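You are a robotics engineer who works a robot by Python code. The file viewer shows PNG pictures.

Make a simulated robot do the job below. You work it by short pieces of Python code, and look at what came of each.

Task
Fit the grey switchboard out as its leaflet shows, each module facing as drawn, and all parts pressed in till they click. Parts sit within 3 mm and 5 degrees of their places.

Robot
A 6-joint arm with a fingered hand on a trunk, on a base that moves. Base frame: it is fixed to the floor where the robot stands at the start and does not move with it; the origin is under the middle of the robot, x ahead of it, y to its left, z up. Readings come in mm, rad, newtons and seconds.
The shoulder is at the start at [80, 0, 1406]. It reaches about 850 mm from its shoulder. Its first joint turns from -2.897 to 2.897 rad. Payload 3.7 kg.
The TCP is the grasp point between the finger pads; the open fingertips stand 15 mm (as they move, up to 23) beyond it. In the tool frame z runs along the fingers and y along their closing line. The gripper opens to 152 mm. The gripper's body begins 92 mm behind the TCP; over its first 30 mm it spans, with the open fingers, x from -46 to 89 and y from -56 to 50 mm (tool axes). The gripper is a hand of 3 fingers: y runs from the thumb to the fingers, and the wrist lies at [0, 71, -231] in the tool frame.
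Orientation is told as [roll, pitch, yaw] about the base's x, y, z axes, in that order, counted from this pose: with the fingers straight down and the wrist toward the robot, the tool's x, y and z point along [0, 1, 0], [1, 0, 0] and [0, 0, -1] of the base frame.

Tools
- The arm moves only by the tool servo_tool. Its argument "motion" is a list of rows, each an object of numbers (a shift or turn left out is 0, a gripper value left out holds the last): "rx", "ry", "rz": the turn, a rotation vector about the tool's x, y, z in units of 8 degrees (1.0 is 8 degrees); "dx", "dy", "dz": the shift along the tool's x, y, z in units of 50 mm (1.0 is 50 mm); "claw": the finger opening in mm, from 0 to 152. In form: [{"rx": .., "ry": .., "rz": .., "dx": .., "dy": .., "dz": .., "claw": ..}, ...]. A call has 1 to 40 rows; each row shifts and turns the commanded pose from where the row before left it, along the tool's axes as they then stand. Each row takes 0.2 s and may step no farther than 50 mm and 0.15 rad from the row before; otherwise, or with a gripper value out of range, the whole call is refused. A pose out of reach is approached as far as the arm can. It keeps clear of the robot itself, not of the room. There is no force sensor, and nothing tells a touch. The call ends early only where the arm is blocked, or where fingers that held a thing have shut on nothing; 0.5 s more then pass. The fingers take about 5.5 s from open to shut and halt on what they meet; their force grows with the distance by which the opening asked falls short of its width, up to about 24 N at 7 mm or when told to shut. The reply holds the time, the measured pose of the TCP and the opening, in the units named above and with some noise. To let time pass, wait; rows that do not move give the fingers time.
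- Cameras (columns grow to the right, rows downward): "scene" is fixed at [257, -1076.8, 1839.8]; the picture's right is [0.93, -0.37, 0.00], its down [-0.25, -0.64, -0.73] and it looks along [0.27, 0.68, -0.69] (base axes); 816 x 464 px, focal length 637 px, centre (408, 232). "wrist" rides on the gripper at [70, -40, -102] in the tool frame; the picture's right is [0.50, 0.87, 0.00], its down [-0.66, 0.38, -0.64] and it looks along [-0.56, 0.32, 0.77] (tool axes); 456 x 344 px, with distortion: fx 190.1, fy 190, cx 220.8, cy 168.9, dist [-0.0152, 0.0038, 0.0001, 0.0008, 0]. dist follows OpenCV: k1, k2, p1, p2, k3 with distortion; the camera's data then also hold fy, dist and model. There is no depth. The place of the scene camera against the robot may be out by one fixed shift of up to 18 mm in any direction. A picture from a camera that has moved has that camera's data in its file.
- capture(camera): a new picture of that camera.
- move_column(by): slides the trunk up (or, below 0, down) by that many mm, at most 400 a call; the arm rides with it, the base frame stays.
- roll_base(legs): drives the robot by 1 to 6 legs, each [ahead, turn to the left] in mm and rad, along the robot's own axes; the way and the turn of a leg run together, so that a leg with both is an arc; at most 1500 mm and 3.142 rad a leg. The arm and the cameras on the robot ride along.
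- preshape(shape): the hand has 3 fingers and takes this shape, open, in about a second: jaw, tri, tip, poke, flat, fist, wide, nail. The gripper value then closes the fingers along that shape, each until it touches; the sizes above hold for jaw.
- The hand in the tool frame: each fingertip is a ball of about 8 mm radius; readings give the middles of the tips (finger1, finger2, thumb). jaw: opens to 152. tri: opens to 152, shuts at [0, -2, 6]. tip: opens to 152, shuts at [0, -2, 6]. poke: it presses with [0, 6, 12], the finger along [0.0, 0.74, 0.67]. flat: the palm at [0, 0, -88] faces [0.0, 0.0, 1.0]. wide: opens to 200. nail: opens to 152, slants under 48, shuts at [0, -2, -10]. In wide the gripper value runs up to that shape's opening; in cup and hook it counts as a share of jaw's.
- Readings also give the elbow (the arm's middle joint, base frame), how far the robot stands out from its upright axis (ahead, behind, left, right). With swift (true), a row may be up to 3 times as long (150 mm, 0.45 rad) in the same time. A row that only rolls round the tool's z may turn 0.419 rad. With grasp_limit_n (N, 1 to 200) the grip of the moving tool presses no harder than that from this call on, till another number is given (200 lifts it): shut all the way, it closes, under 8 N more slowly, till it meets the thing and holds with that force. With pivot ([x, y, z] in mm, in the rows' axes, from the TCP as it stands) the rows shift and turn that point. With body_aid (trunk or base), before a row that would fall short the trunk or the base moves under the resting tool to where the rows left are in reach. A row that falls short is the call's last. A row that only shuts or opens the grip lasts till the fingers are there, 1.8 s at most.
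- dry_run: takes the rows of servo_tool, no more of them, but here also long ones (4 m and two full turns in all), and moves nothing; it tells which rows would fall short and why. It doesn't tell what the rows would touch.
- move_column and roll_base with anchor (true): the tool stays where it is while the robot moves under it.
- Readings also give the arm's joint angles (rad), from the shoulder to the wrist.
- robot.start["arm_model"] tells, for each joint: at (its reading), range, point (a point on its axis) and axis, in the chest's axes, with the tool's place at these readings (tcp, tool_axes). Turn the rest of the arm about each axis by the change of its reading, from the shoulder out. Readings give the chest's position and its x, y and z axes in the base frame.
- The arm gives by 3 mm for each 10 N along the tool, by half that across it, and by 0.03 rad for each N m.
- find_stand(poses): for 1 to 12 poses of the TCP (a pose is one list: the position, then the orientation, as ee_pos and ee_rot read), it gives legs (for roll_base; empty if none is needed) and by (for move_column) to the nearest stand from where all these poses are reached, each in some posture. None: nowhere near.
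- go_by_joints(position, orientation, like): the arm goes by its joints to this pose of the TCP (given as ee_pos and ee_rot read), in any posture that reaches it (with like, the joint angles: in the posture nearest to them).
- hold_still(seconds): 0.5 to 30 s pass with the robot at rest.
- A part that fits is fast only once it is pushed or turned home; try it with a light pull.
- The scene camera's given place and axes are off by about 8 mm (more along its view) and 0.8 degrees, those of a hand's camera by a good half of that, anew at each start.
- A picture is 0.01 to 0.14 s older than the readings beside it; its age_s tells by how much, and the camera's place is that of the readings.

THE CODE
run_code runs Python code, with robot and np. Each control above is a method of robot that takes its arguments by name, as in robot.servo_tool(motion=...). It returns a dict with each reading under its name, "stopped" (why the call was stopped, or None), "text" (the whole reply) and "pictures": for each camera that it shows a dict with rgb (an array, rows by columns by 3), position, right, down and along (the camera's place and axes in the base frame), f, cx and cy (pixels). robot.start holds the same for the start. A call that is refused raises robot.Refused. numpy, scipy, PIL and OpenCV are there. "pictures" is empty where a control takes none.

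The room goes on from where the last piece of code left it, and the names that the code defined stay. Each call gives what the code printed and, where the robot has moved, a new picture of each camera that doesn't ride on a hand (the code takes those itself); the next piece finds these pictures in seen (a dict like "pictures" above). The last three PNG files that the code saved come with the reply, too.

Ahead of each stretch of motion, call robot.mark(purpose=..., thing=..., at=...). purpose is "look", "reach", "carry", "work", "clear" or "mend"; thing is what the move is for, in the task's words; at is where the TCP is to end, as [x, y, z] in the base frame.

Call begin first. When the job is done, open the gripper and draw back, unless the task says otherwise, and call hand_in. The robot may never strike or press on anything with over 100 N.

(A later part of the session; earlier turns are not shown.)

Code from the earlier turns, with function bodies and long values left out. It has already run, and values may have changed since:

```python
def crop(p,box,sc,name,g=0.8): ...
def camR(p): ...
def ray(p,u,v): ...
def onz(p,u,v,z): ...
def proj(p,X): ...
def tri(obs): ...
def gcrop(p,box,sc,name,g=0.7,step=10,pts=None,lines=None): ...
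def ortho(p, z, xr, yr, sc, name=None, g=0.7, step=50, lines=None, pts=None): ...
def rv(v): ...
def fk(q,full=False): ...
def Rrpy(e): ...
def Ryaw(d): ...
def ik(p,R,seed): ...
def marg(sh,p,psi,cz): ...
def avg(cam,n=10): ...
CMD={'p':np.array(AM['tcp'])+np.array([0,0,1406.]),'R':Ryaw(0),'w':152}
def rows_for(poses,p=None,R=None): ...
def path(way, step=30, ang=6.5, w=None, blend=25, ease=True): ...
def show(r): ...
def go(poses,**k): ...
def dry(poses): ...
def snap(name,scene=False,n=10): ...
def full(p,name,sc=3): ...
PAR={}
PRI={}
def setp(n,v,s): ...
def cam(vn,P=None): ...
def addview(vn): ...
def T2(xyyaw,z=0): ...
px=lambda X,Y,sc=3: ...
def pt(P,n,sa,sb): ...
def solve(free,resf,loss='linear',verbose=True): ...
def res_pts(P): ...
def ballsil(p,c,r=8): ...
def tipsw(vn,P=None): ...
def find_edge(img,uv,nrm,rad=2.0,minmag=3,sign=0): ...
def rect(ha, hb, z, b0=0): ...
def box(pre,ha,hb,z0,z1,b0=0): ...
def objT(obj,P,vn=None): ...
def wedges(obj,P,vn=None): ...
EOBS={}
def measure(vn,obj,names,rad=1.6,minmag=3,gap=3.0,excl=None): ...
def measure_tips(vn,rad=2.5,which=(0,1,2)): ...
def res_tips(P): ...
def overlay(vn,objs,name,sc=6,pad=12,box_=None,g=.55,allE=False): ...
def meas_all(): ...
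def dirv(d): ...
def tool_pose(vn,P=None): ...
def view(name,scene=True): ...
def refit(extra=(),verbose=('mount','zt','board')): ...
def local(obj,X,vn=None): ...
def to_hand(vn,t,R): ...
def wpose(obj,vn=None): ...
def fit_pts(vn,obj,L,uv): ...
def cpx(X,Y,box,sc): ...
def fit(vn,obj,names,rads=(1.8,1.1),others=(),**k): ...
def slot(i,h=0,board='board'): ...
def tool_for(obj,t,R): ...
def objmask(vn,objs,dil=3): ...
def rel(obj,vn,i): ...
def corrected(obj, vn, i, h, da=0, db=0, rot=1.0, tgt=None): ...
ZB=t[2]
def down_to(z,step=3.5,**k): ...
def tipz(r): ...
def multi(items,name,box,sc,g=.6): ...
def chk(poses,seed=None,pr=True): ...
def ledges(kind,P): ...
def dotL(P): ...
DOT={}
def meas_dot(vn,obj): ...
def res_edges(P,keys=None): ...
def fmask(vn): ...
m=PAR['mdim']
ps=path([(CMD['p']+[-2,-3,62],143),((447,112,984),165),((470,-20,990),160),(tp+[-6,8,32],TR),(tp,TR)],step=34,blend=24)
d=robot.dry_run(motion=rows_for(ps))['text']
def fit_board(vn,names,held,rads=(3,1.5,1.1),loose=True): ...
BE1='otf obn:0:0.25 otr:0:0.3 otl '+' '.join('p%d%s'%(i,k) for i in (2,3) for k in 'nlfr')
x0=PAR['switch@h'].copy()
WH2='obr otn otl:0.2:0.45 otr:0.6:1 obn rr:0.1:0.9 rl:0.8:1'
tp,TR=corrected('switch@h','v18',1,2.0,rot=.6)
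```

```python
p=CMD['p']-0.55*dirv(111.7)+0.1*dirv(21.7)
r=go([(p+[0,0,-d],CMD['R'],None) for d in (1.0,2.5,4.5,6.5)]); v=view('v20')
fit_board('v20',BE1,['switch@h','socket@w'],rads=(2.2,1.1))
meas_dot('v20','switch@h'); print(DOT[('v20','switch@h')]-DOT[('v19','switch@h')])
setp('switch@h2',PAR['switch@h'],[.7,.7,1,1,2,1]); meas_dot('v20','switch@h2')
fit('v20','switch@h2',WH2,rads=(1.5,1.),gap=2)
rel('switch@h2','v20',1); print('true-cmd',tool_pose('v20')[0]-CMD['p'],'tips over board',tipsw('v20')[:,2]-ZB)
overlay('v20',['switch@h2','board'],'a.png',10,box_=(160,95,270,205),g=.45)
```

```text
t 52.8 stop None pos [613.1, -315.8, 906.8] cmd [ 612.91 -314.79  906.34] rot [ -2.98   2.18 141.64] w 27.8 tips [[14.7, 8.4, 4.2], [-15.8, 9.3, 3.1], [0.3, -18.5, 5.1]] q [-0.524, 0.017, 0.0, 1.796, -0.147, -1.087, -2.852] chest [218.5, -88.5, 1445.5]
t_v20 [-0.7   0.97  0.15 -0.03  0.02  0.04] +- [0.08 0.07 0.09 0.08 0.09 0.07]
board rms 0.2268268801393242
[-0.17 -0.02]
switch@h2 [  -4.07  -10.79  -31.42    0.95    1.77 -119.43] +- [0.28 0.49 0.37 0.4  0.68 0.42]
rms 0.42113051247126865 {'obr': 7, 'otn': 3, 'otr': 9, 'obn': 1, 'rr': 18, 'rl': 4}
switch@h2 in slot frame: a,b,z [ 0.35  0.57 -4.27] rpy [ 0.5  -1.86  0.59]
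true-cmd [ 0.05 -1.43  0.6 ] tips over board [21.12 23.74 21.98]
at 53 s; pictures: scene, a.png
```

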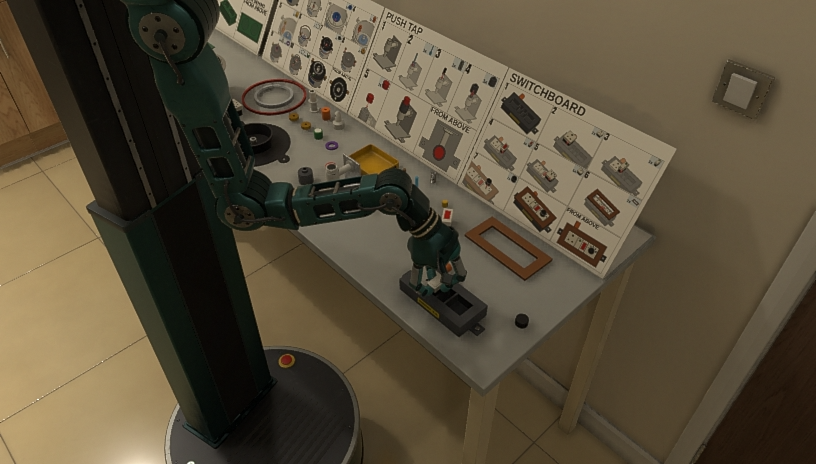

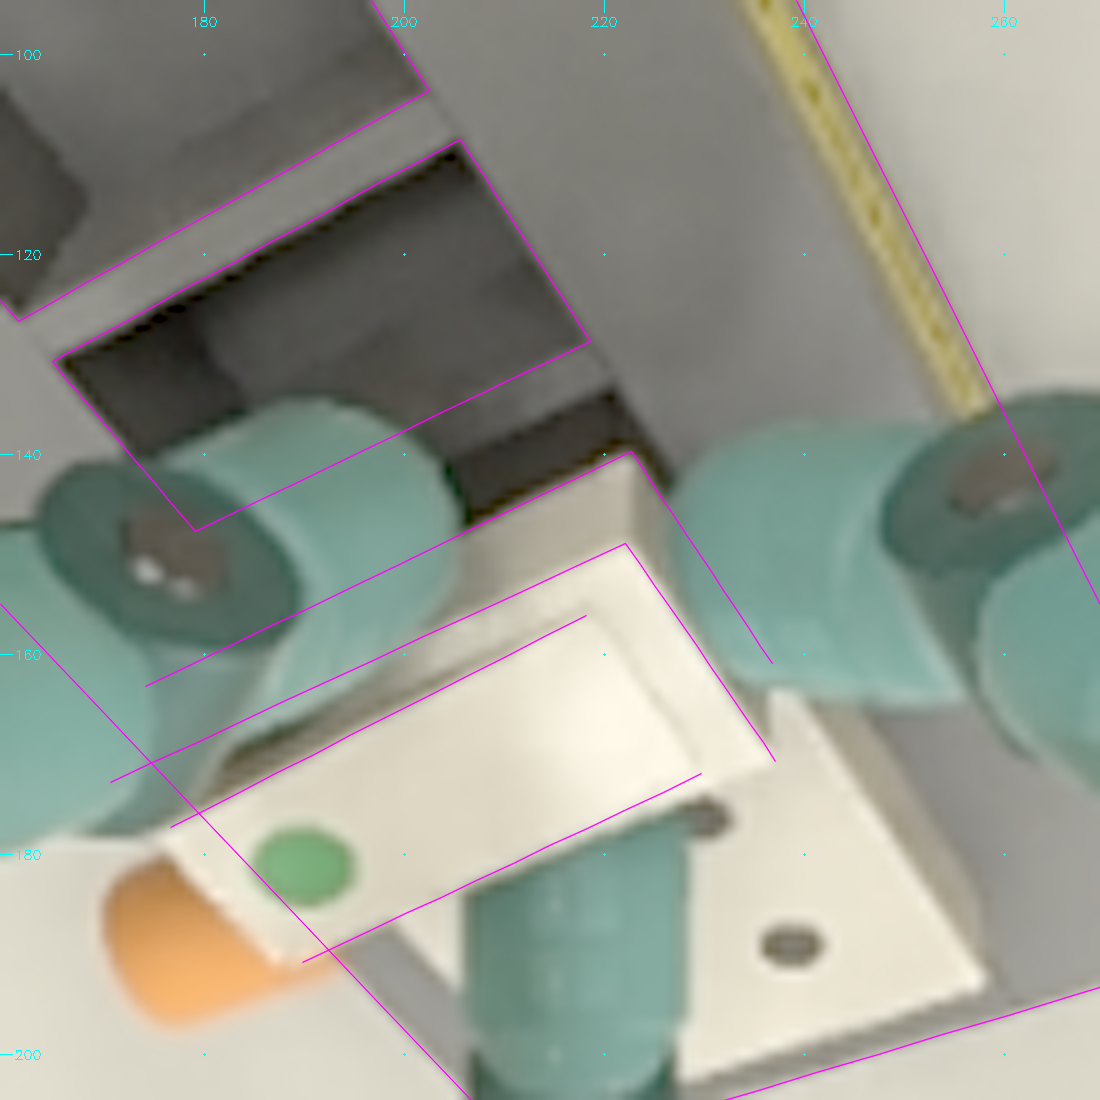

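```python
t,Rb=slot(1)
robot.mark(purpose='work',thing='switch module',at=[t[0],t[1],ZB+31])
p=CMD['p'].copy()
r=go([(p,CMD['R'],40)]); v=view('v21')
fit_board('v21',BE1,['switch@h','socket@w'],rads=(2.2,1.1))
setp('switch@w',np.r_[t+[0,0,-12.5],0,0,21.7],[.7,.7,6,3,3,2])
overlay('v21',['switch@w'],'a.png',10,box_=(160,95,270,205),g=.6)
multi([('S_v20',['switch@w']),('S_v21',['switch@w'])],'b.png',(410,255,460,305),12)
```

```text
t 54.3 stop None pos [613.0, -316.8, 908.1] cmd [ 612.91 -314.79  906.34] rot [ -3.15   2.29 141.52] w 42.2 tips [[24.0, 14.4, 5.8], [-25.5, 15.1, 4.8], [-0.1, -28.1, 5.4]] q [-0.522, 0.019, 0.0, 1.798, -0.145, -1.091, -2.854] chest [218.3, -88.8, 1445.6]
t_v21 [ 0.11  1.26 -0.08  0.03  0.03  0.21] +- [0.09 0.07 0.09 0.08 0.09 0.07]
board rms 0.3299576522623592
at 54 s; pictures: scene, a.png, b.png
```

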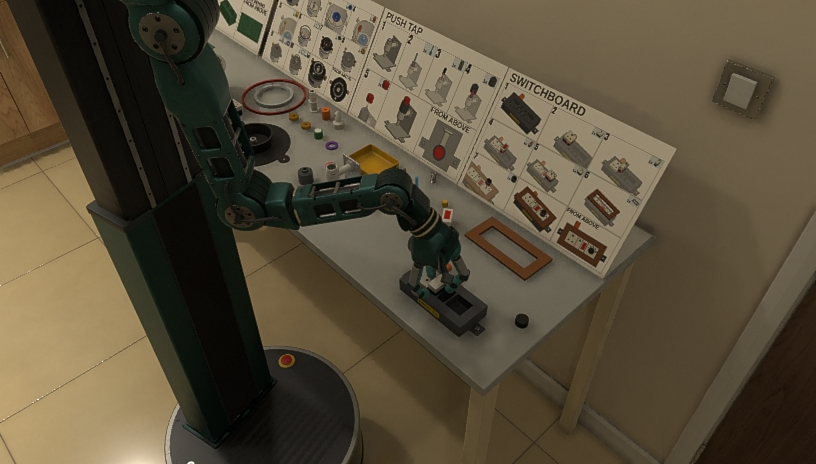

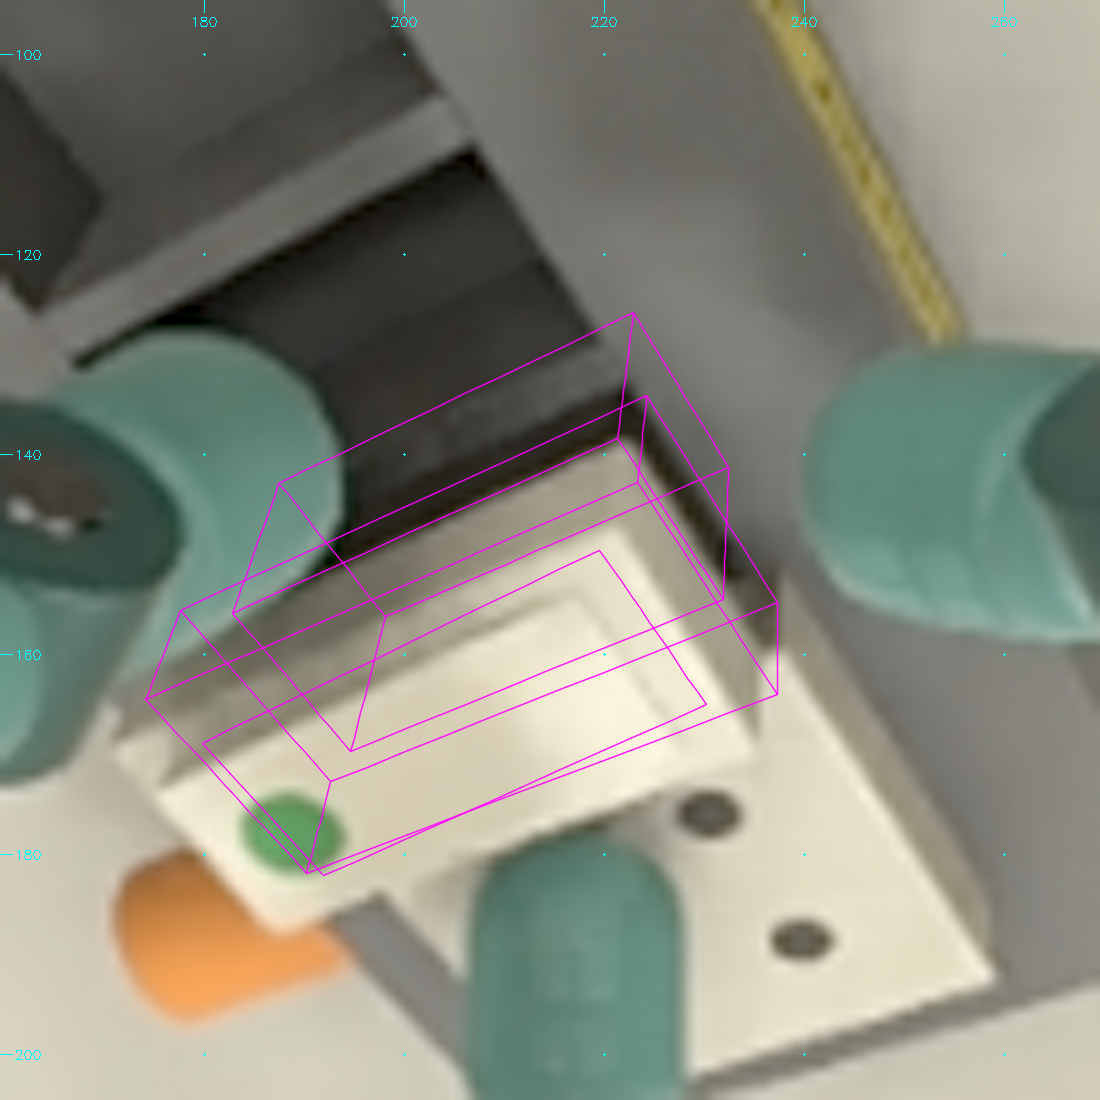

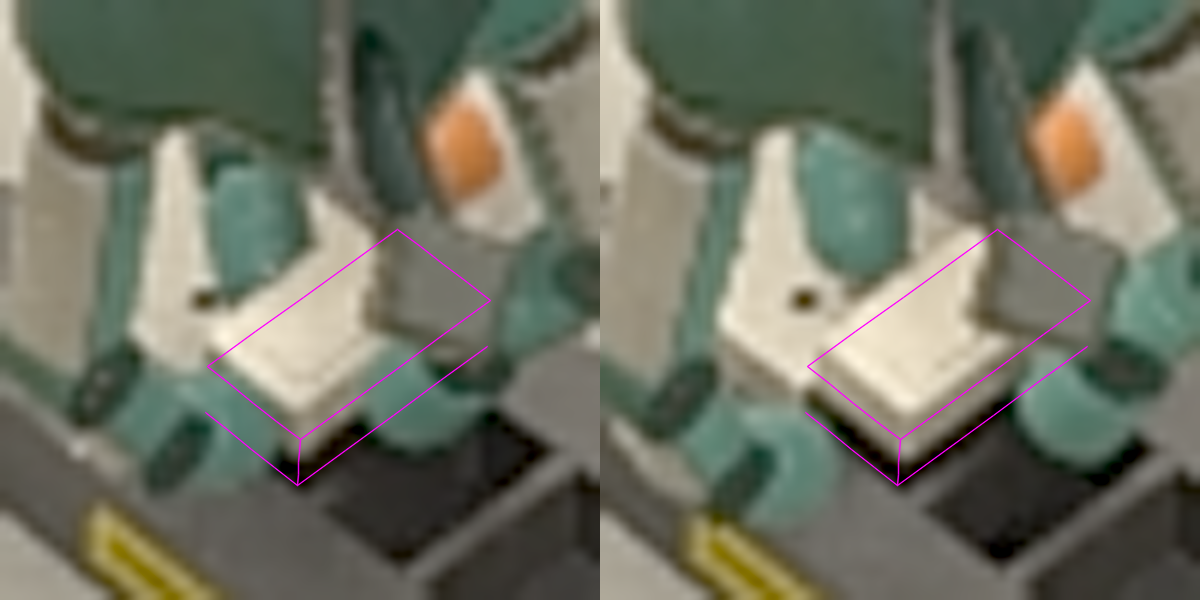

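```python
setp('switch@w',np.r_[t+[0,0,-4.5],0,3,21.7],[1,1,6,5,5,2]); bx=(160,95)
fit_pts('v21','switch@w',[(-m[0]/2,-m[2]/2,m[3]),(-m[0]/2,m[2]/2,m[3]),(-m[0]/2,-m[2]/2,m[3]-m[4]),(m[0]/2,-m[2]/2,m[3]),dotL(PAR)],[cpx(*q,bx,10) for q in [(612,522),(760,752),(625,434),(106,748),(292,833)]])
meas_dot('v21','switch@w')
measure('S_v21','switch@w','obn obr:0.5:1 otn otr:0.5:1',rad=1,gap=2)
fit('v21','switch@w','obr otn otl:0.25:0.45 otr:0.3:1 obn rr:0.1:0.9 rl:0.85:1 otf:0.7:1 rf',rads=(1.5,1.),gap=2,others=[('S_v21','switch@w')])
rel('switch@w','v21',1)
E=wedges('switch@w',PAR); print('bottom corners',(np.vstack([E['kbn'],E['kbf']])-t)@Rb)
overlay('v21',['switch@w'],'a.png',10,box_=(160,95,270,205),g=.45)
```

```text
switch@w [ 625.15 -309.9   875.25    3.27   -0.28   21.64] +- [0.25 0.31 0.28 0.4  0.35 0.28]
rms 0.5981603889426883 {'obr': 15, 'otn': 12, 'otl': 1, 'otr': 19, 'obn': 11, 'rr': 17, 'rl': 2, 'otf': 3, 'rf': 3}
switch@w in slot frame: a,b,z [ 0.67  0.29 -5.32] rpy [ 3.27 -0.28 -0.07]
bottom corners [[-17.88  -8.29  -5.9 ]
 [-17.86   8.91  -4.92]
 [ 19.22   8.86  -4.73]
 [ 19.21  -8.34  -5.72]]
at 54 s; pictures: a.png
```

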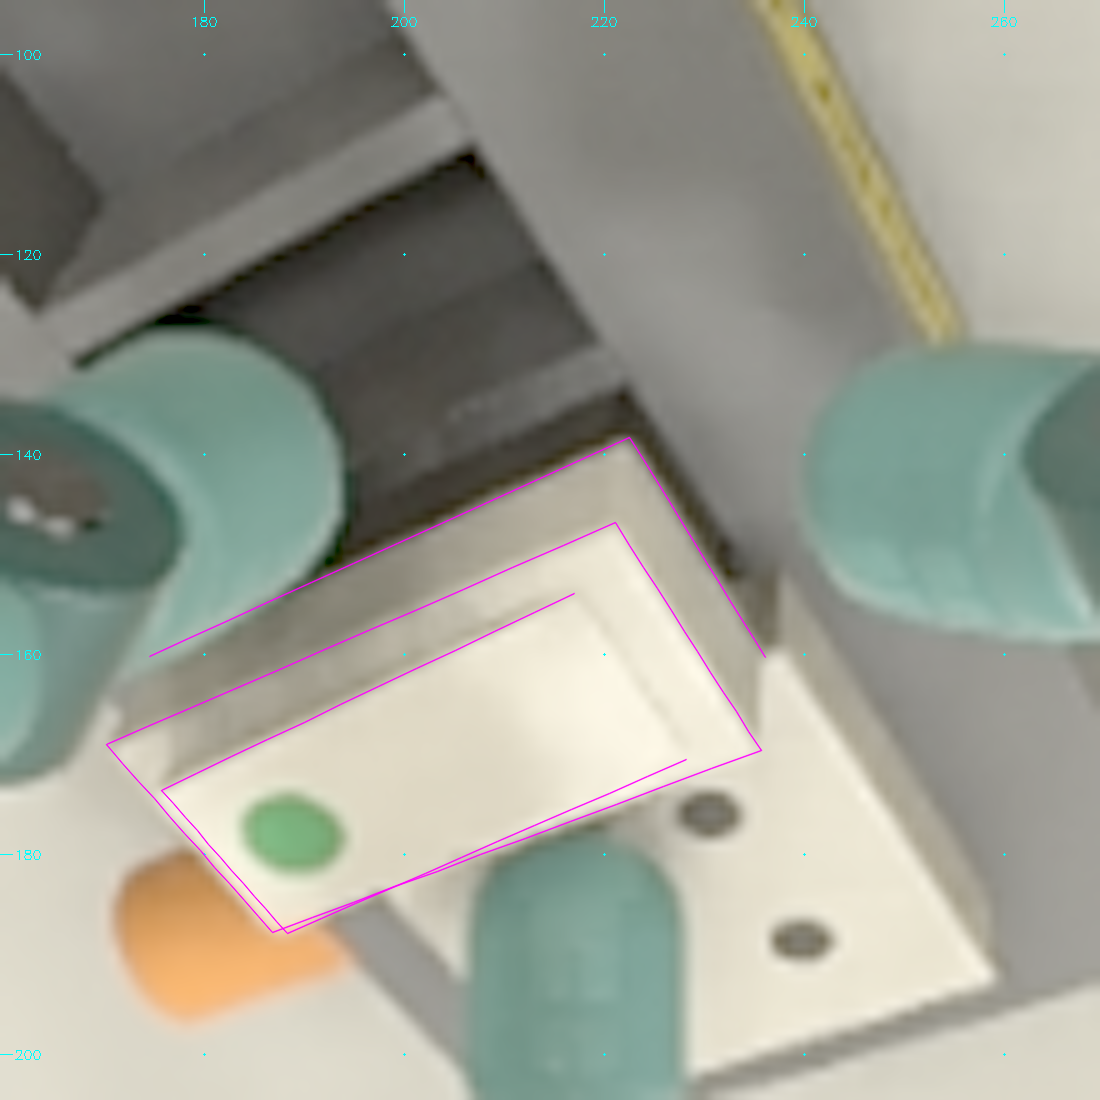

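```python
t,Rb=slot(1); off=np.array([0.2,-1.4,0])   # seen minus commanded
c=t-off-1.3*Rb[:,1]+0.3*Rb[:,0]; p=CMD['p'].copy()
r=go([(p+[0,0,13],CMD['R'],None),(np.r_[(p[:2]+c[:2])/2,931],Rrpy(np.radians([-1.5,1.1,141.6])),None),(np.r_[c[:2],933],Ryaw(141.6),None),(np.r_[c[:2],933],Ryaw(141.6),0)])
v=view('v22')
r=down_to(916,3); print('tips over board',tipz(r)-ZB,'give',r['ee_pos'][2]-CMD['p'][2]); v=view('v23')
setp('switch@s',np.r_[t+[0,0,-19.4],0,0,21.7],[.7,.7,6,1,1,1])
multi([('S_v22',['switch@s']),('S_v23',['switch@s'])],'b.png',(410,255,460,305),12)
multi([('v22',[]),('v23',[])],'a.png',(170,100,270,200),7)
```

```text
t 57.2 stop None pos [624.7, -311.5, 934.6] cmd [ 625.19 -310.11  933.  ] rot [ -0.11   0.11 141.69] w 0.0 tips [[7.7, 4.2, 6.9], [-7.2, 4.6, 7.7], [0.2, -7.0, 7.1]] q [-0.583, 0.089, 0.0, 1.822, -0.211, -1.243, -2.831] chest [219.1, -88.0, 1447.0]
t 58.7 stop None pos [624.9, -310.0, 919.7] cmd [ 625.19 -310.11  916.  ] rot [ -0.17   0.23 141.69] w 0.0 tips [[7.2, 4.1, 5.8], [-5.9, 3.9, 6.2], [0.1, -7.8, 6.1]] q [-0.581, 0.084, 0.0, 1.773, -0.211, -1.187, -2.82] chest [217.6, -87.8, 1445.7]
tips over board [33.29 32.93 33.06] give 3.7000000000000455
at 59 s; pictures: scene, b.png, a.png
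```

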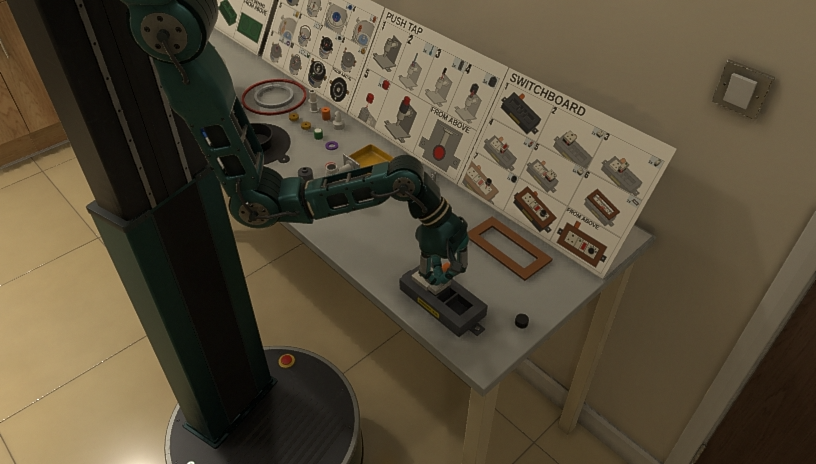

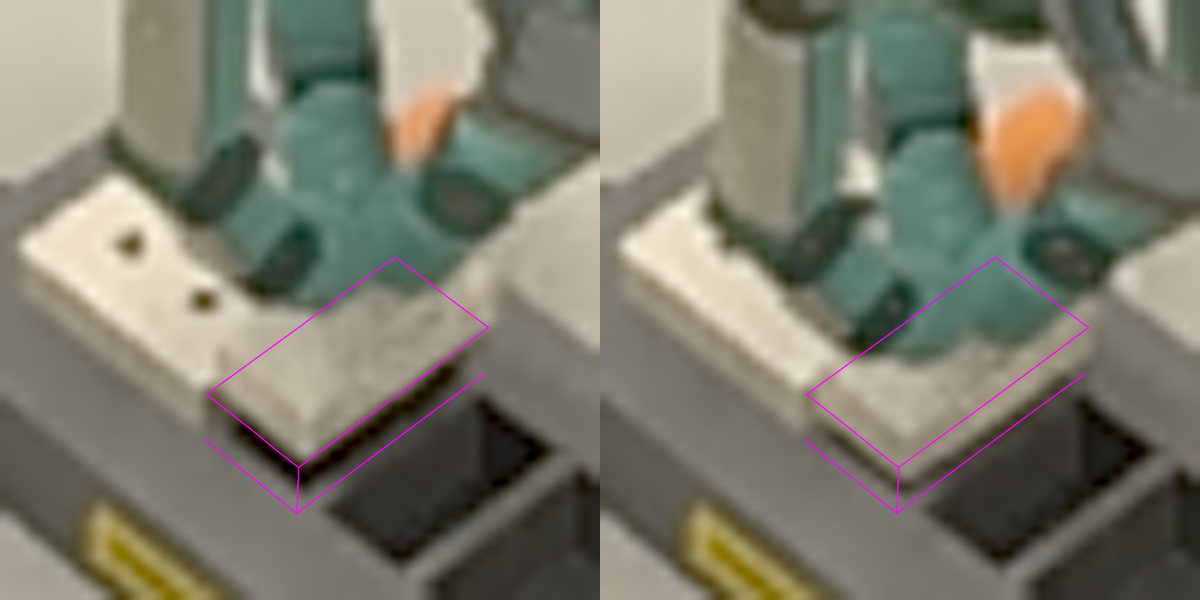

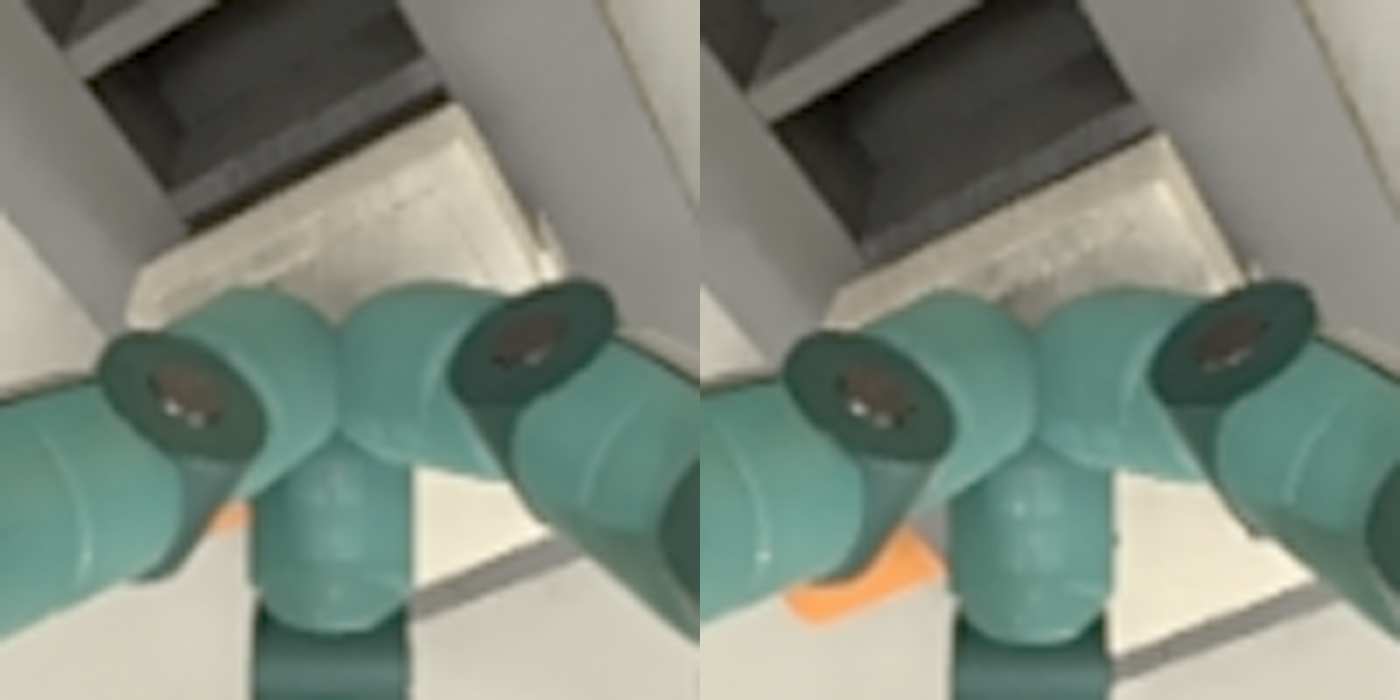

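```python
r=down_to(904.5,2.5); print('tips over board',tipz(r)-ZB,'give',r['ee_pos'][2]-CMD['p'][2]); v=view('v24')
multi([('S_v24',['switch@s']),('S_v24',[])],'b.png',(410,255,460,305),12)
```

```text
t 59.9 stop None pos [626.5, -310.5, 916.7] cmd [ 625.19 -310.11  904.5 ] rot [ -0.4    0.97 141.75] w 0.0 tips [[5.6, 4.1, 5.0], [-5.5, 3.2, 5.1], [-0.1, -6.7, 5.5]] q [-0.579, 0.084, 0.0, 1.754, -0.213, -1.157, -2.815] chest [215.4, -86.6, 1446.7]
tips over board [31.02 31.02 30.75] give 12.200000000000045
at 60 s; pictures: scene, b.png
```

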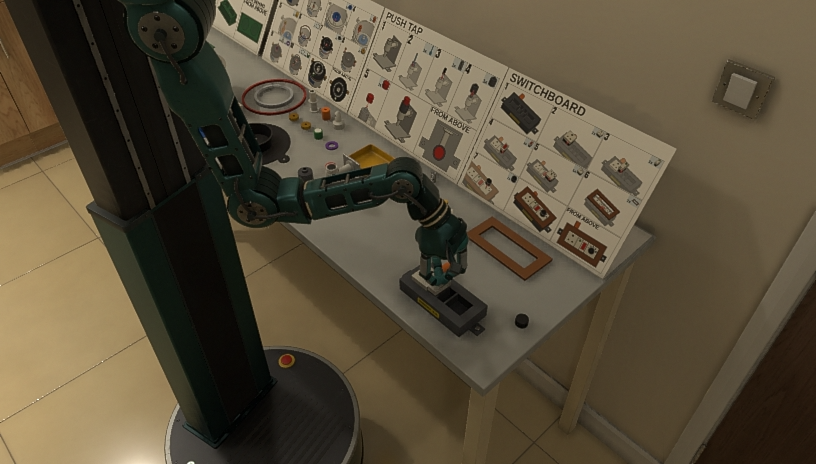

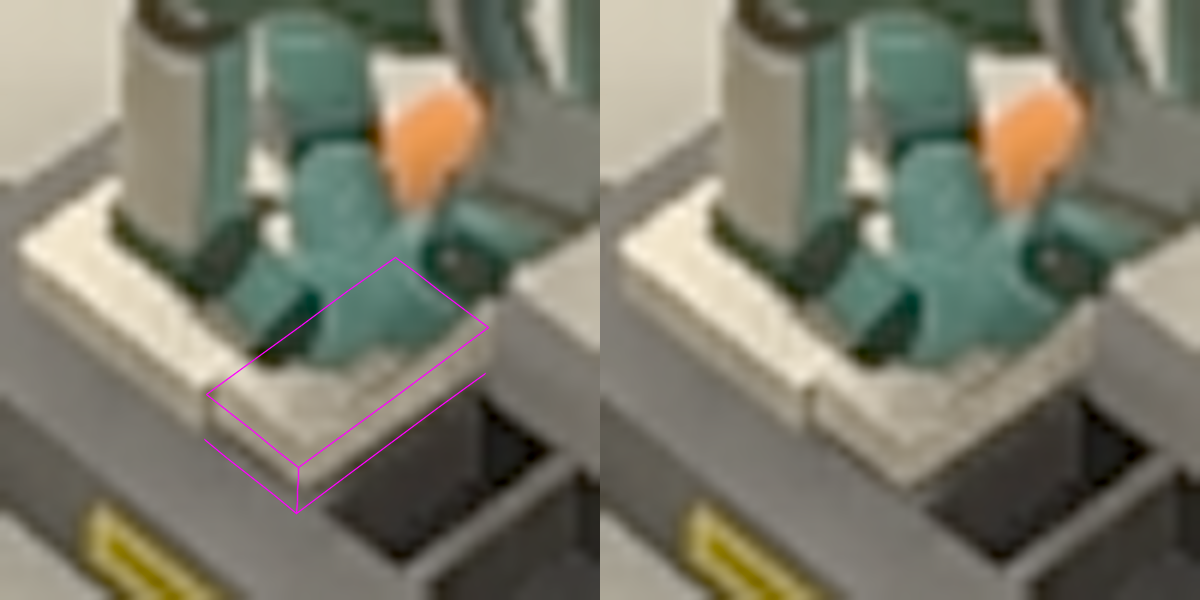

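```python
BE2='otf otr:0:0.3 '+' '.join('p%d%s'%(i,k) for i in (2,3) for k in 'nlfr')
for vn,z in (('v23',-12),('v24',-14)):
    ob='switch@'+vn; setp(ob,np.r_[t+[0,0,z],0,0,21.7],[.6,.5,6,3,3,1.5])
    fit_board(vn,BE2,[ob,'socket@w'],rads=(2.5,1.1))
    measure('S_'+vn,ob,'obn obr:0.3:1',rad=1,gap=2)
    fit(vn,ob,'obr otn otr:0.3:1 obn otf:0.7:1',rads=(1.3,.9),gap=2,others=[('S_'+vn,ob)]); rel(ob,vn,1)
    print('tips',(tipsw(vn)-t)@Rb,'tcp',(tool_pose(vn)[0]-t)@Rb)
multi([('v23',['switch@v23']),('v24',['switch@v24'])],'a.png',(175,100,265,170),9)
multi([('v23',[]),('v24',[])],'b.png',(175,100,265,170),9,g=1)
```

```text
t_v23 [ 0.15  0.46 -0.34  0.02  0.07  0.13] +- [0.11 0.12 0.2  0.13 0.13 0.07]
board rms 0.29695170591231285
switch@v23 [ 624.93 -310.63  868.48    1.81    1.8    21.46] +- [0.26 0.32 0.64 0.56 0.47 0.31]
rms 0.4426538845148738 {'obr': 25, 'otn': 7, 'otr': 13, 'obn': 11}
switch@v23 in slot frame: a,b,z [  0.2   -0.31 -12.09] rpy [ 1.81  1.8  -0.25]
tips [[-7.56 -0.92 32.96]
 [ 3.88  5.48 32.6 ]
 [ 4.56 -7.65 32.72]] tcp [ 0.71 -0.84 38.79]
t_v24 [-0.58  0.57 -0.54  0.    0.07  0.08] +- [0.1  0.11 0.19 0.13 0.13 0.07]
board rms 0.25241453396967833
switch@v24 [ 624.94 -311.04  866.34    0.32    1.91   21.38] +- [0.26 0.33 0.67 0.56 0.47 0.34]
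rms 0.3708475882746932 {'obr': 25, 'otn': 7, 'otr': 7, 'obn': 10}
switch@v24 in slot frame: a,b,z [  0.05  -0.7  -14.23] rpy [ 0.32  1.91 -0.33]
tips [[-5.45 -0.85 30.49]
 [ 4.6   3.94 30.48]
 [ 4.9  -7.33 30.2 ]] tcp [ 1.38 -1.53 35.59]
at 60 s; pictures: a.png, b.png
```

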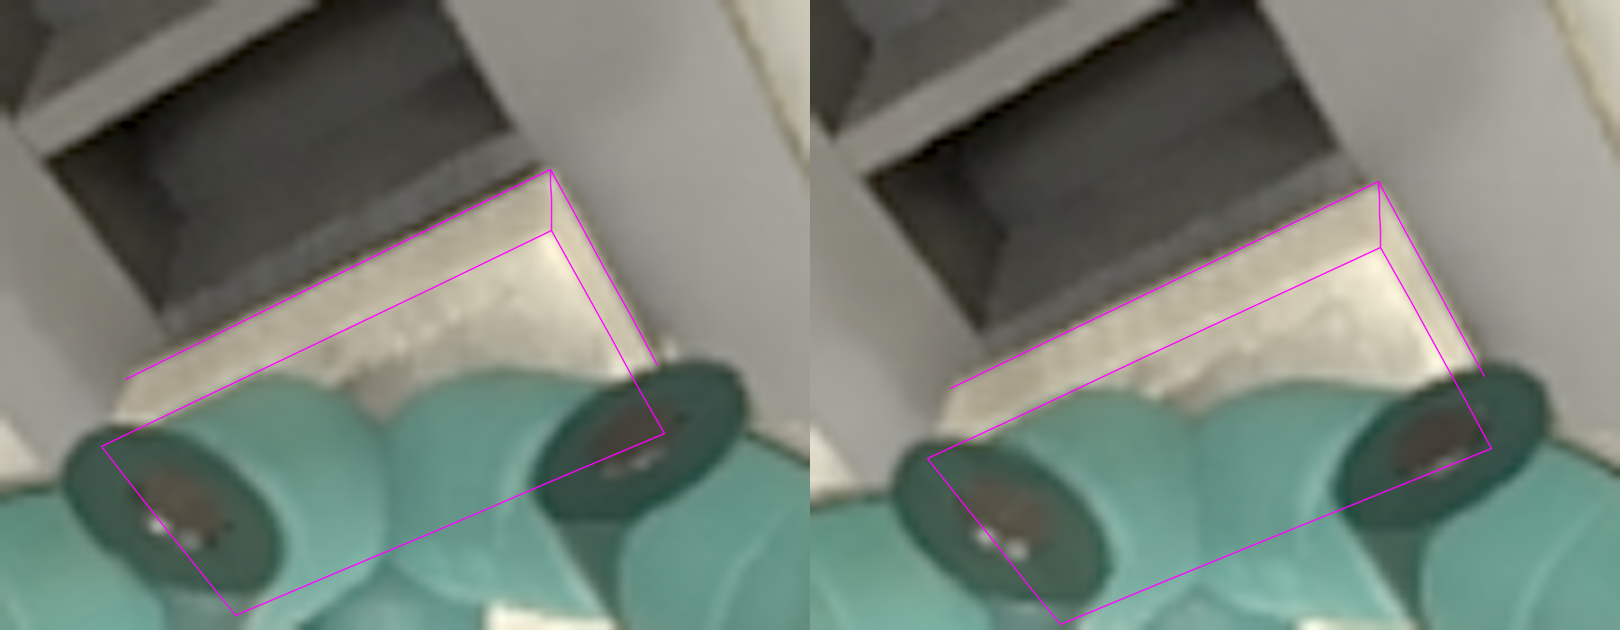

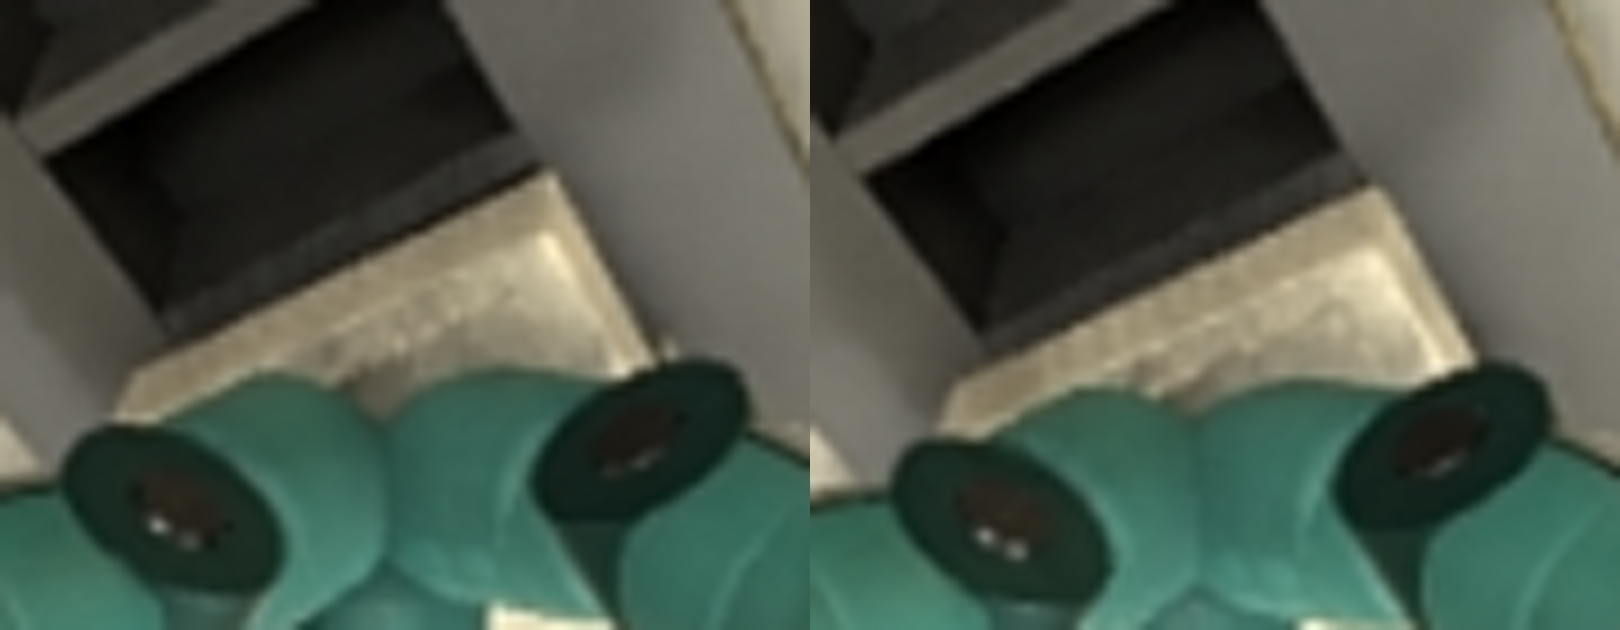

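```python
p=CMD['p']-0.8*Rb[:,0]+0.8*Rb[:,1]
r=go([(np.r_[p[:2],902.2],CMD['R'],None),(np.r_[p[:2],900],CMD['R'],None)]); print('tips over board',tipz(r)-ZB,'give',r['ee_pos'][2]-CMD['p'][2]); v=view('v25')
multi([('S_v25',['switch@s']),('S_v25',[])],'b.png',(410,255,460,305),12)
```

```text
t 60.6 stop None pos [625.3, -311.1, 911.8] cmd [ 624.15 -309.66  900.  ] rot [ -0.29   1.2  141.64] w 0.0 tips [[6.4, 4.1, 6.6], [-6.3, 2.9, 5.6], [-0.1, -6.7, 5.5]] q [-0.581, 0.077, 0.0, 1.747, -0.216, -1.14, -2.81] chest [215.3, -87.1, 1446.6]
tips over board [24.52 25.6  25.87] give 11.799999999999955
at 61 s; pictures: scene, b.png
```

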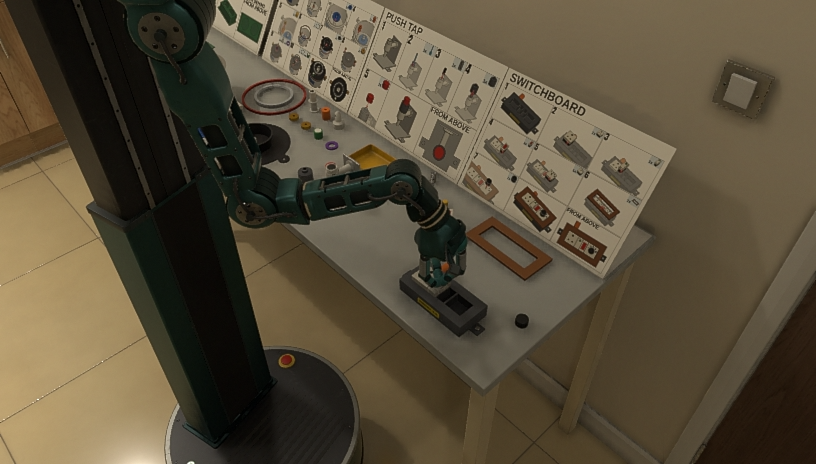

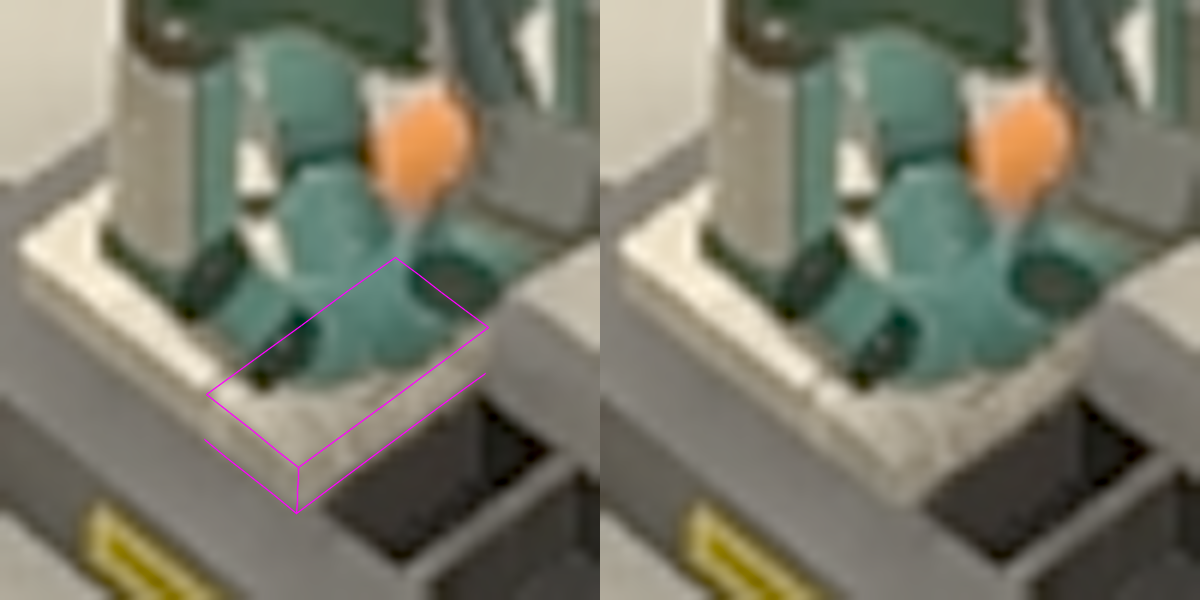

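```python
la=PAR['lamp']; psi=la[2]+90; g=np.array([la[0],la[1],881.0])-17*dirv(psi)
robot.mark(purpose='reach',thing='red lamp module',at=g.tolist())
ps=path([((625,-310,936),141.7),(g+[-18,-28,72],psi),(g+[-2,-3,45],psi)],step=28,blend=20)
ps=[(p,R,68 if i>=2 else None) for i,(p,R,w) in enumerate(ps)]
chk(ps+[(g,Ryaw(psi),None)]); d=robot.dry_run(motion=rows_for(ps))['text']; print(len(ps),d)
if d.startswith('every'):
    r=go(ps); v=view('v26')
    overlay('v26',['lamp'],'a.png',10,box_=(170,100,290,200),g=.8)
    multi([('S_v26',['switch@s']),('S_v26',[])],'b.png',(405,255,460,305),12)
```

```text
6:11 6:10 6:13 6:15 6:18 6:21 6:23 6:25 6:28 6:32 6:33 6:39
11 every row is in reach
fingertips at the last pose, as now bent (base frame): [[736.0, -132.0, 920.0], [743.0, -122.0, 920.0], [748.0, -132.0, 920.0]]
t 63.3 stop None pos [743.5, -128.0, 925.8] cmd [ 742.28 -128.16  926.  ] rot [  0.     0.11 149.03] w 67.8 tips [[35.6, 21.3, 7.1], [-36.7, 20.6, 5.6], [0.0, -43.6, 5.3]] q [-1.087, 0.372, 0.0, 1.389, -0.452, -1.22, -2.414] chest [219.1, -87.4, 1447.6]
at 63 s; pictures: scene, a.png, b.png
```

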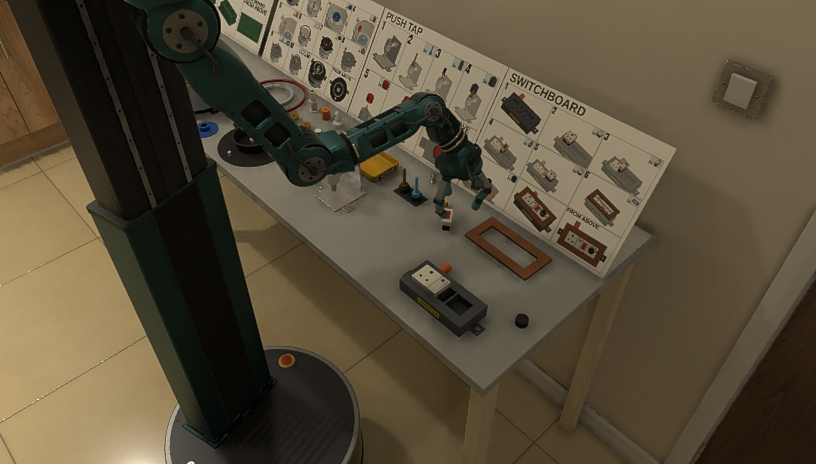

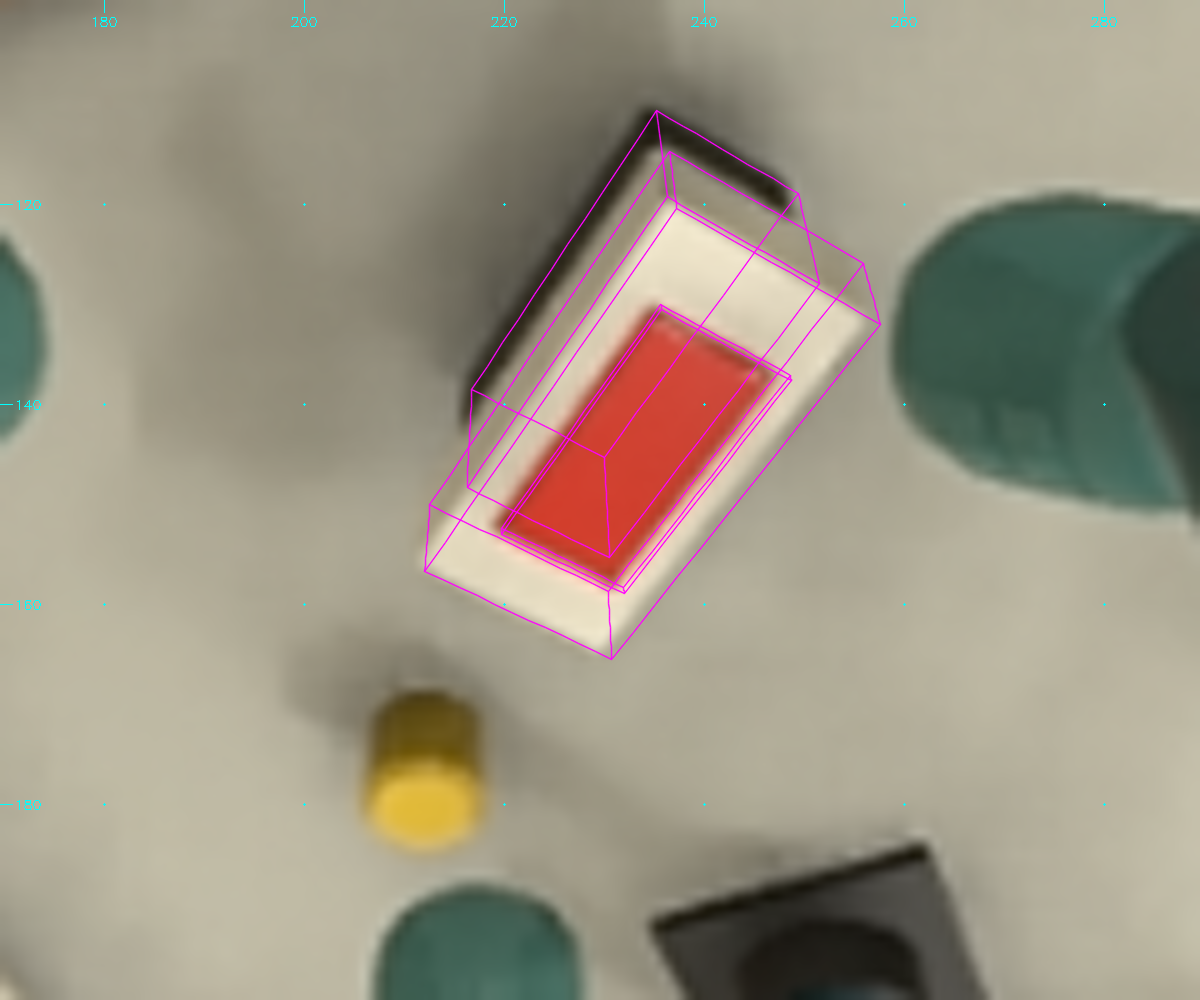

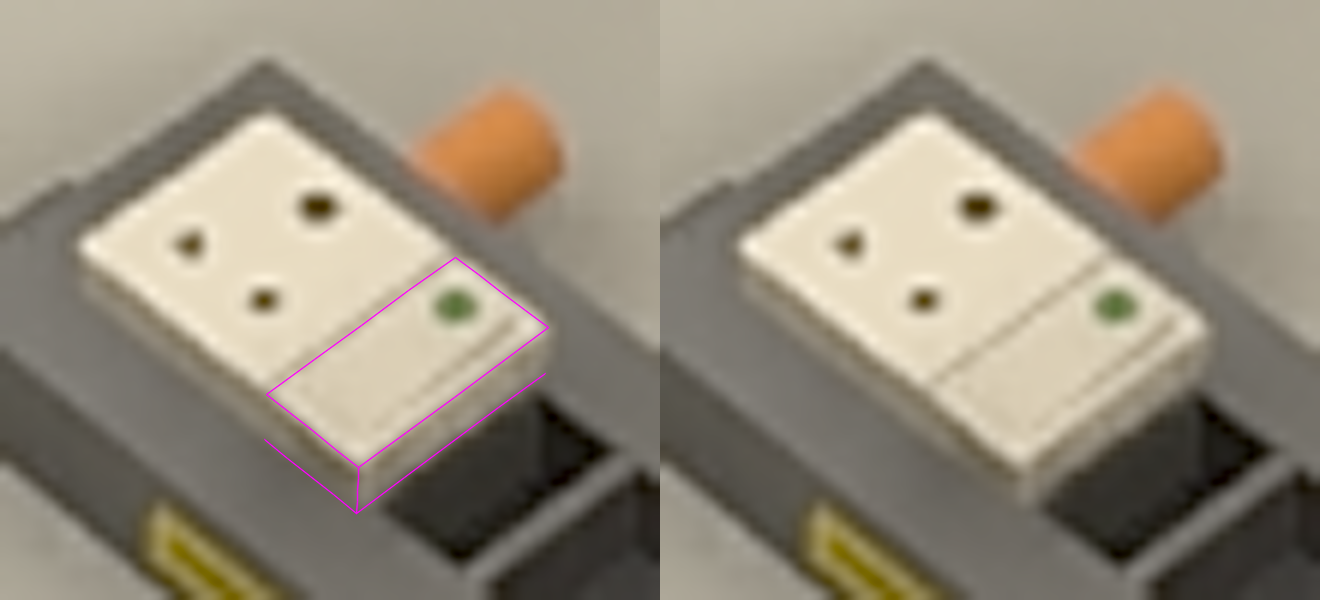

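```python
LE='otn otl otf otr obn obr kbn kbr rbn rbr rtl rtf'
PRI['t_v26'][1][:]=[1.5,1.5,.8,.15,.15,.25]; PAR['lens'][1]=6.3
for rad in (1.6,1.0):
    measure('v26','lamp',LE,rad=rad,gap=2); keys=[k for k in EOBS if k[1]=='lamp']
    solve(['lamp','lens','t_v26'],lambda P:res_edges(P,keys),verbose=rad==1.0)
off=tool_pose('v26')[0]-CMD['p']; print('true-cmd',off)
la=PAR['lamp']; psi=la[2]+90; g=np.array([la[0],la[1],881.5])-16.5*dirv(psi)
r=go(path([(g-off,psi-.2)],step=16,w=64)); v=view('v27'); PRI['t_v27'][1][:]=[1.5,1.5,.8,.15,.15,.25]
for rad in (1.8,1.0):
    measure('v27','lamp',LE,rad=rad,gap=2); keys=[k for k in EOBS if k[1]=='lamp']
    solve(['lamp','lens','t_v26','t_v27'],lambda P:res_edges(P,keys),verbose=rad==1.0)
print(local('lamp',tool_pose('v27')[0]),local('lamp',tipsw('v27')))
overlay('v27',['lamp'],'a.png',10,box_=(170,110,290,210),g=.8)
```

```text
lamp [ 729.76 -116.33   58.68] +- [0.1  0.12 0.26]
lens [13.7   6.67  1.71  0.11] +- [0.15 0.11 0.39 0.16]
t_v26 [-0.89  0.69 -0.01  0.16  0.05  0.01] +- [0.18 0.25 0.34 0.13 0.13 0.22]
true-cmd [ 0.88 -0.54 -0.21]
t 64.5 stop None pos [743.0, -125.6, 881.3] cmd [ 742.97 -124.36  881.71] rot [  0.     0.   148.63] w 64.0 tips [[34.3, 20.1, 6.5], [-34.7, 20.0, 5.4], [-0.1, -40.5, 5.8]] q [-1.096, 0.382, 0.0, 1.204, -0.496, -1.073, -2.313] chest [219.1, -87.4, 1447.6]
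lamp [ 729.76 -116.34   58.71] +- [0.1  0.12 0.2 ]
lens [13.61  6.59  1.97  0.12] +- [0.1  0.07 0.21 0.1 ]
t_v26 [-0.89  0.72  0.05  0.13  0.04  0.03] +- [0.17 0.25 0.32 0.13 0.13 0.2 ]
t_v27 [-0.31  1.18 -0.06  0.19  0.1  -0.04] +- [0.12 0.24 0.29 0.12 0.12 0.2 ]
[ -1.1  -16.44  31.78] [[-35.34   3.75  25.28]
 [ 33.66   3.5   26.5 ]
 [ -1.07 -56.92  25.85]]
at 64 s; pictures: scene, a.png
```

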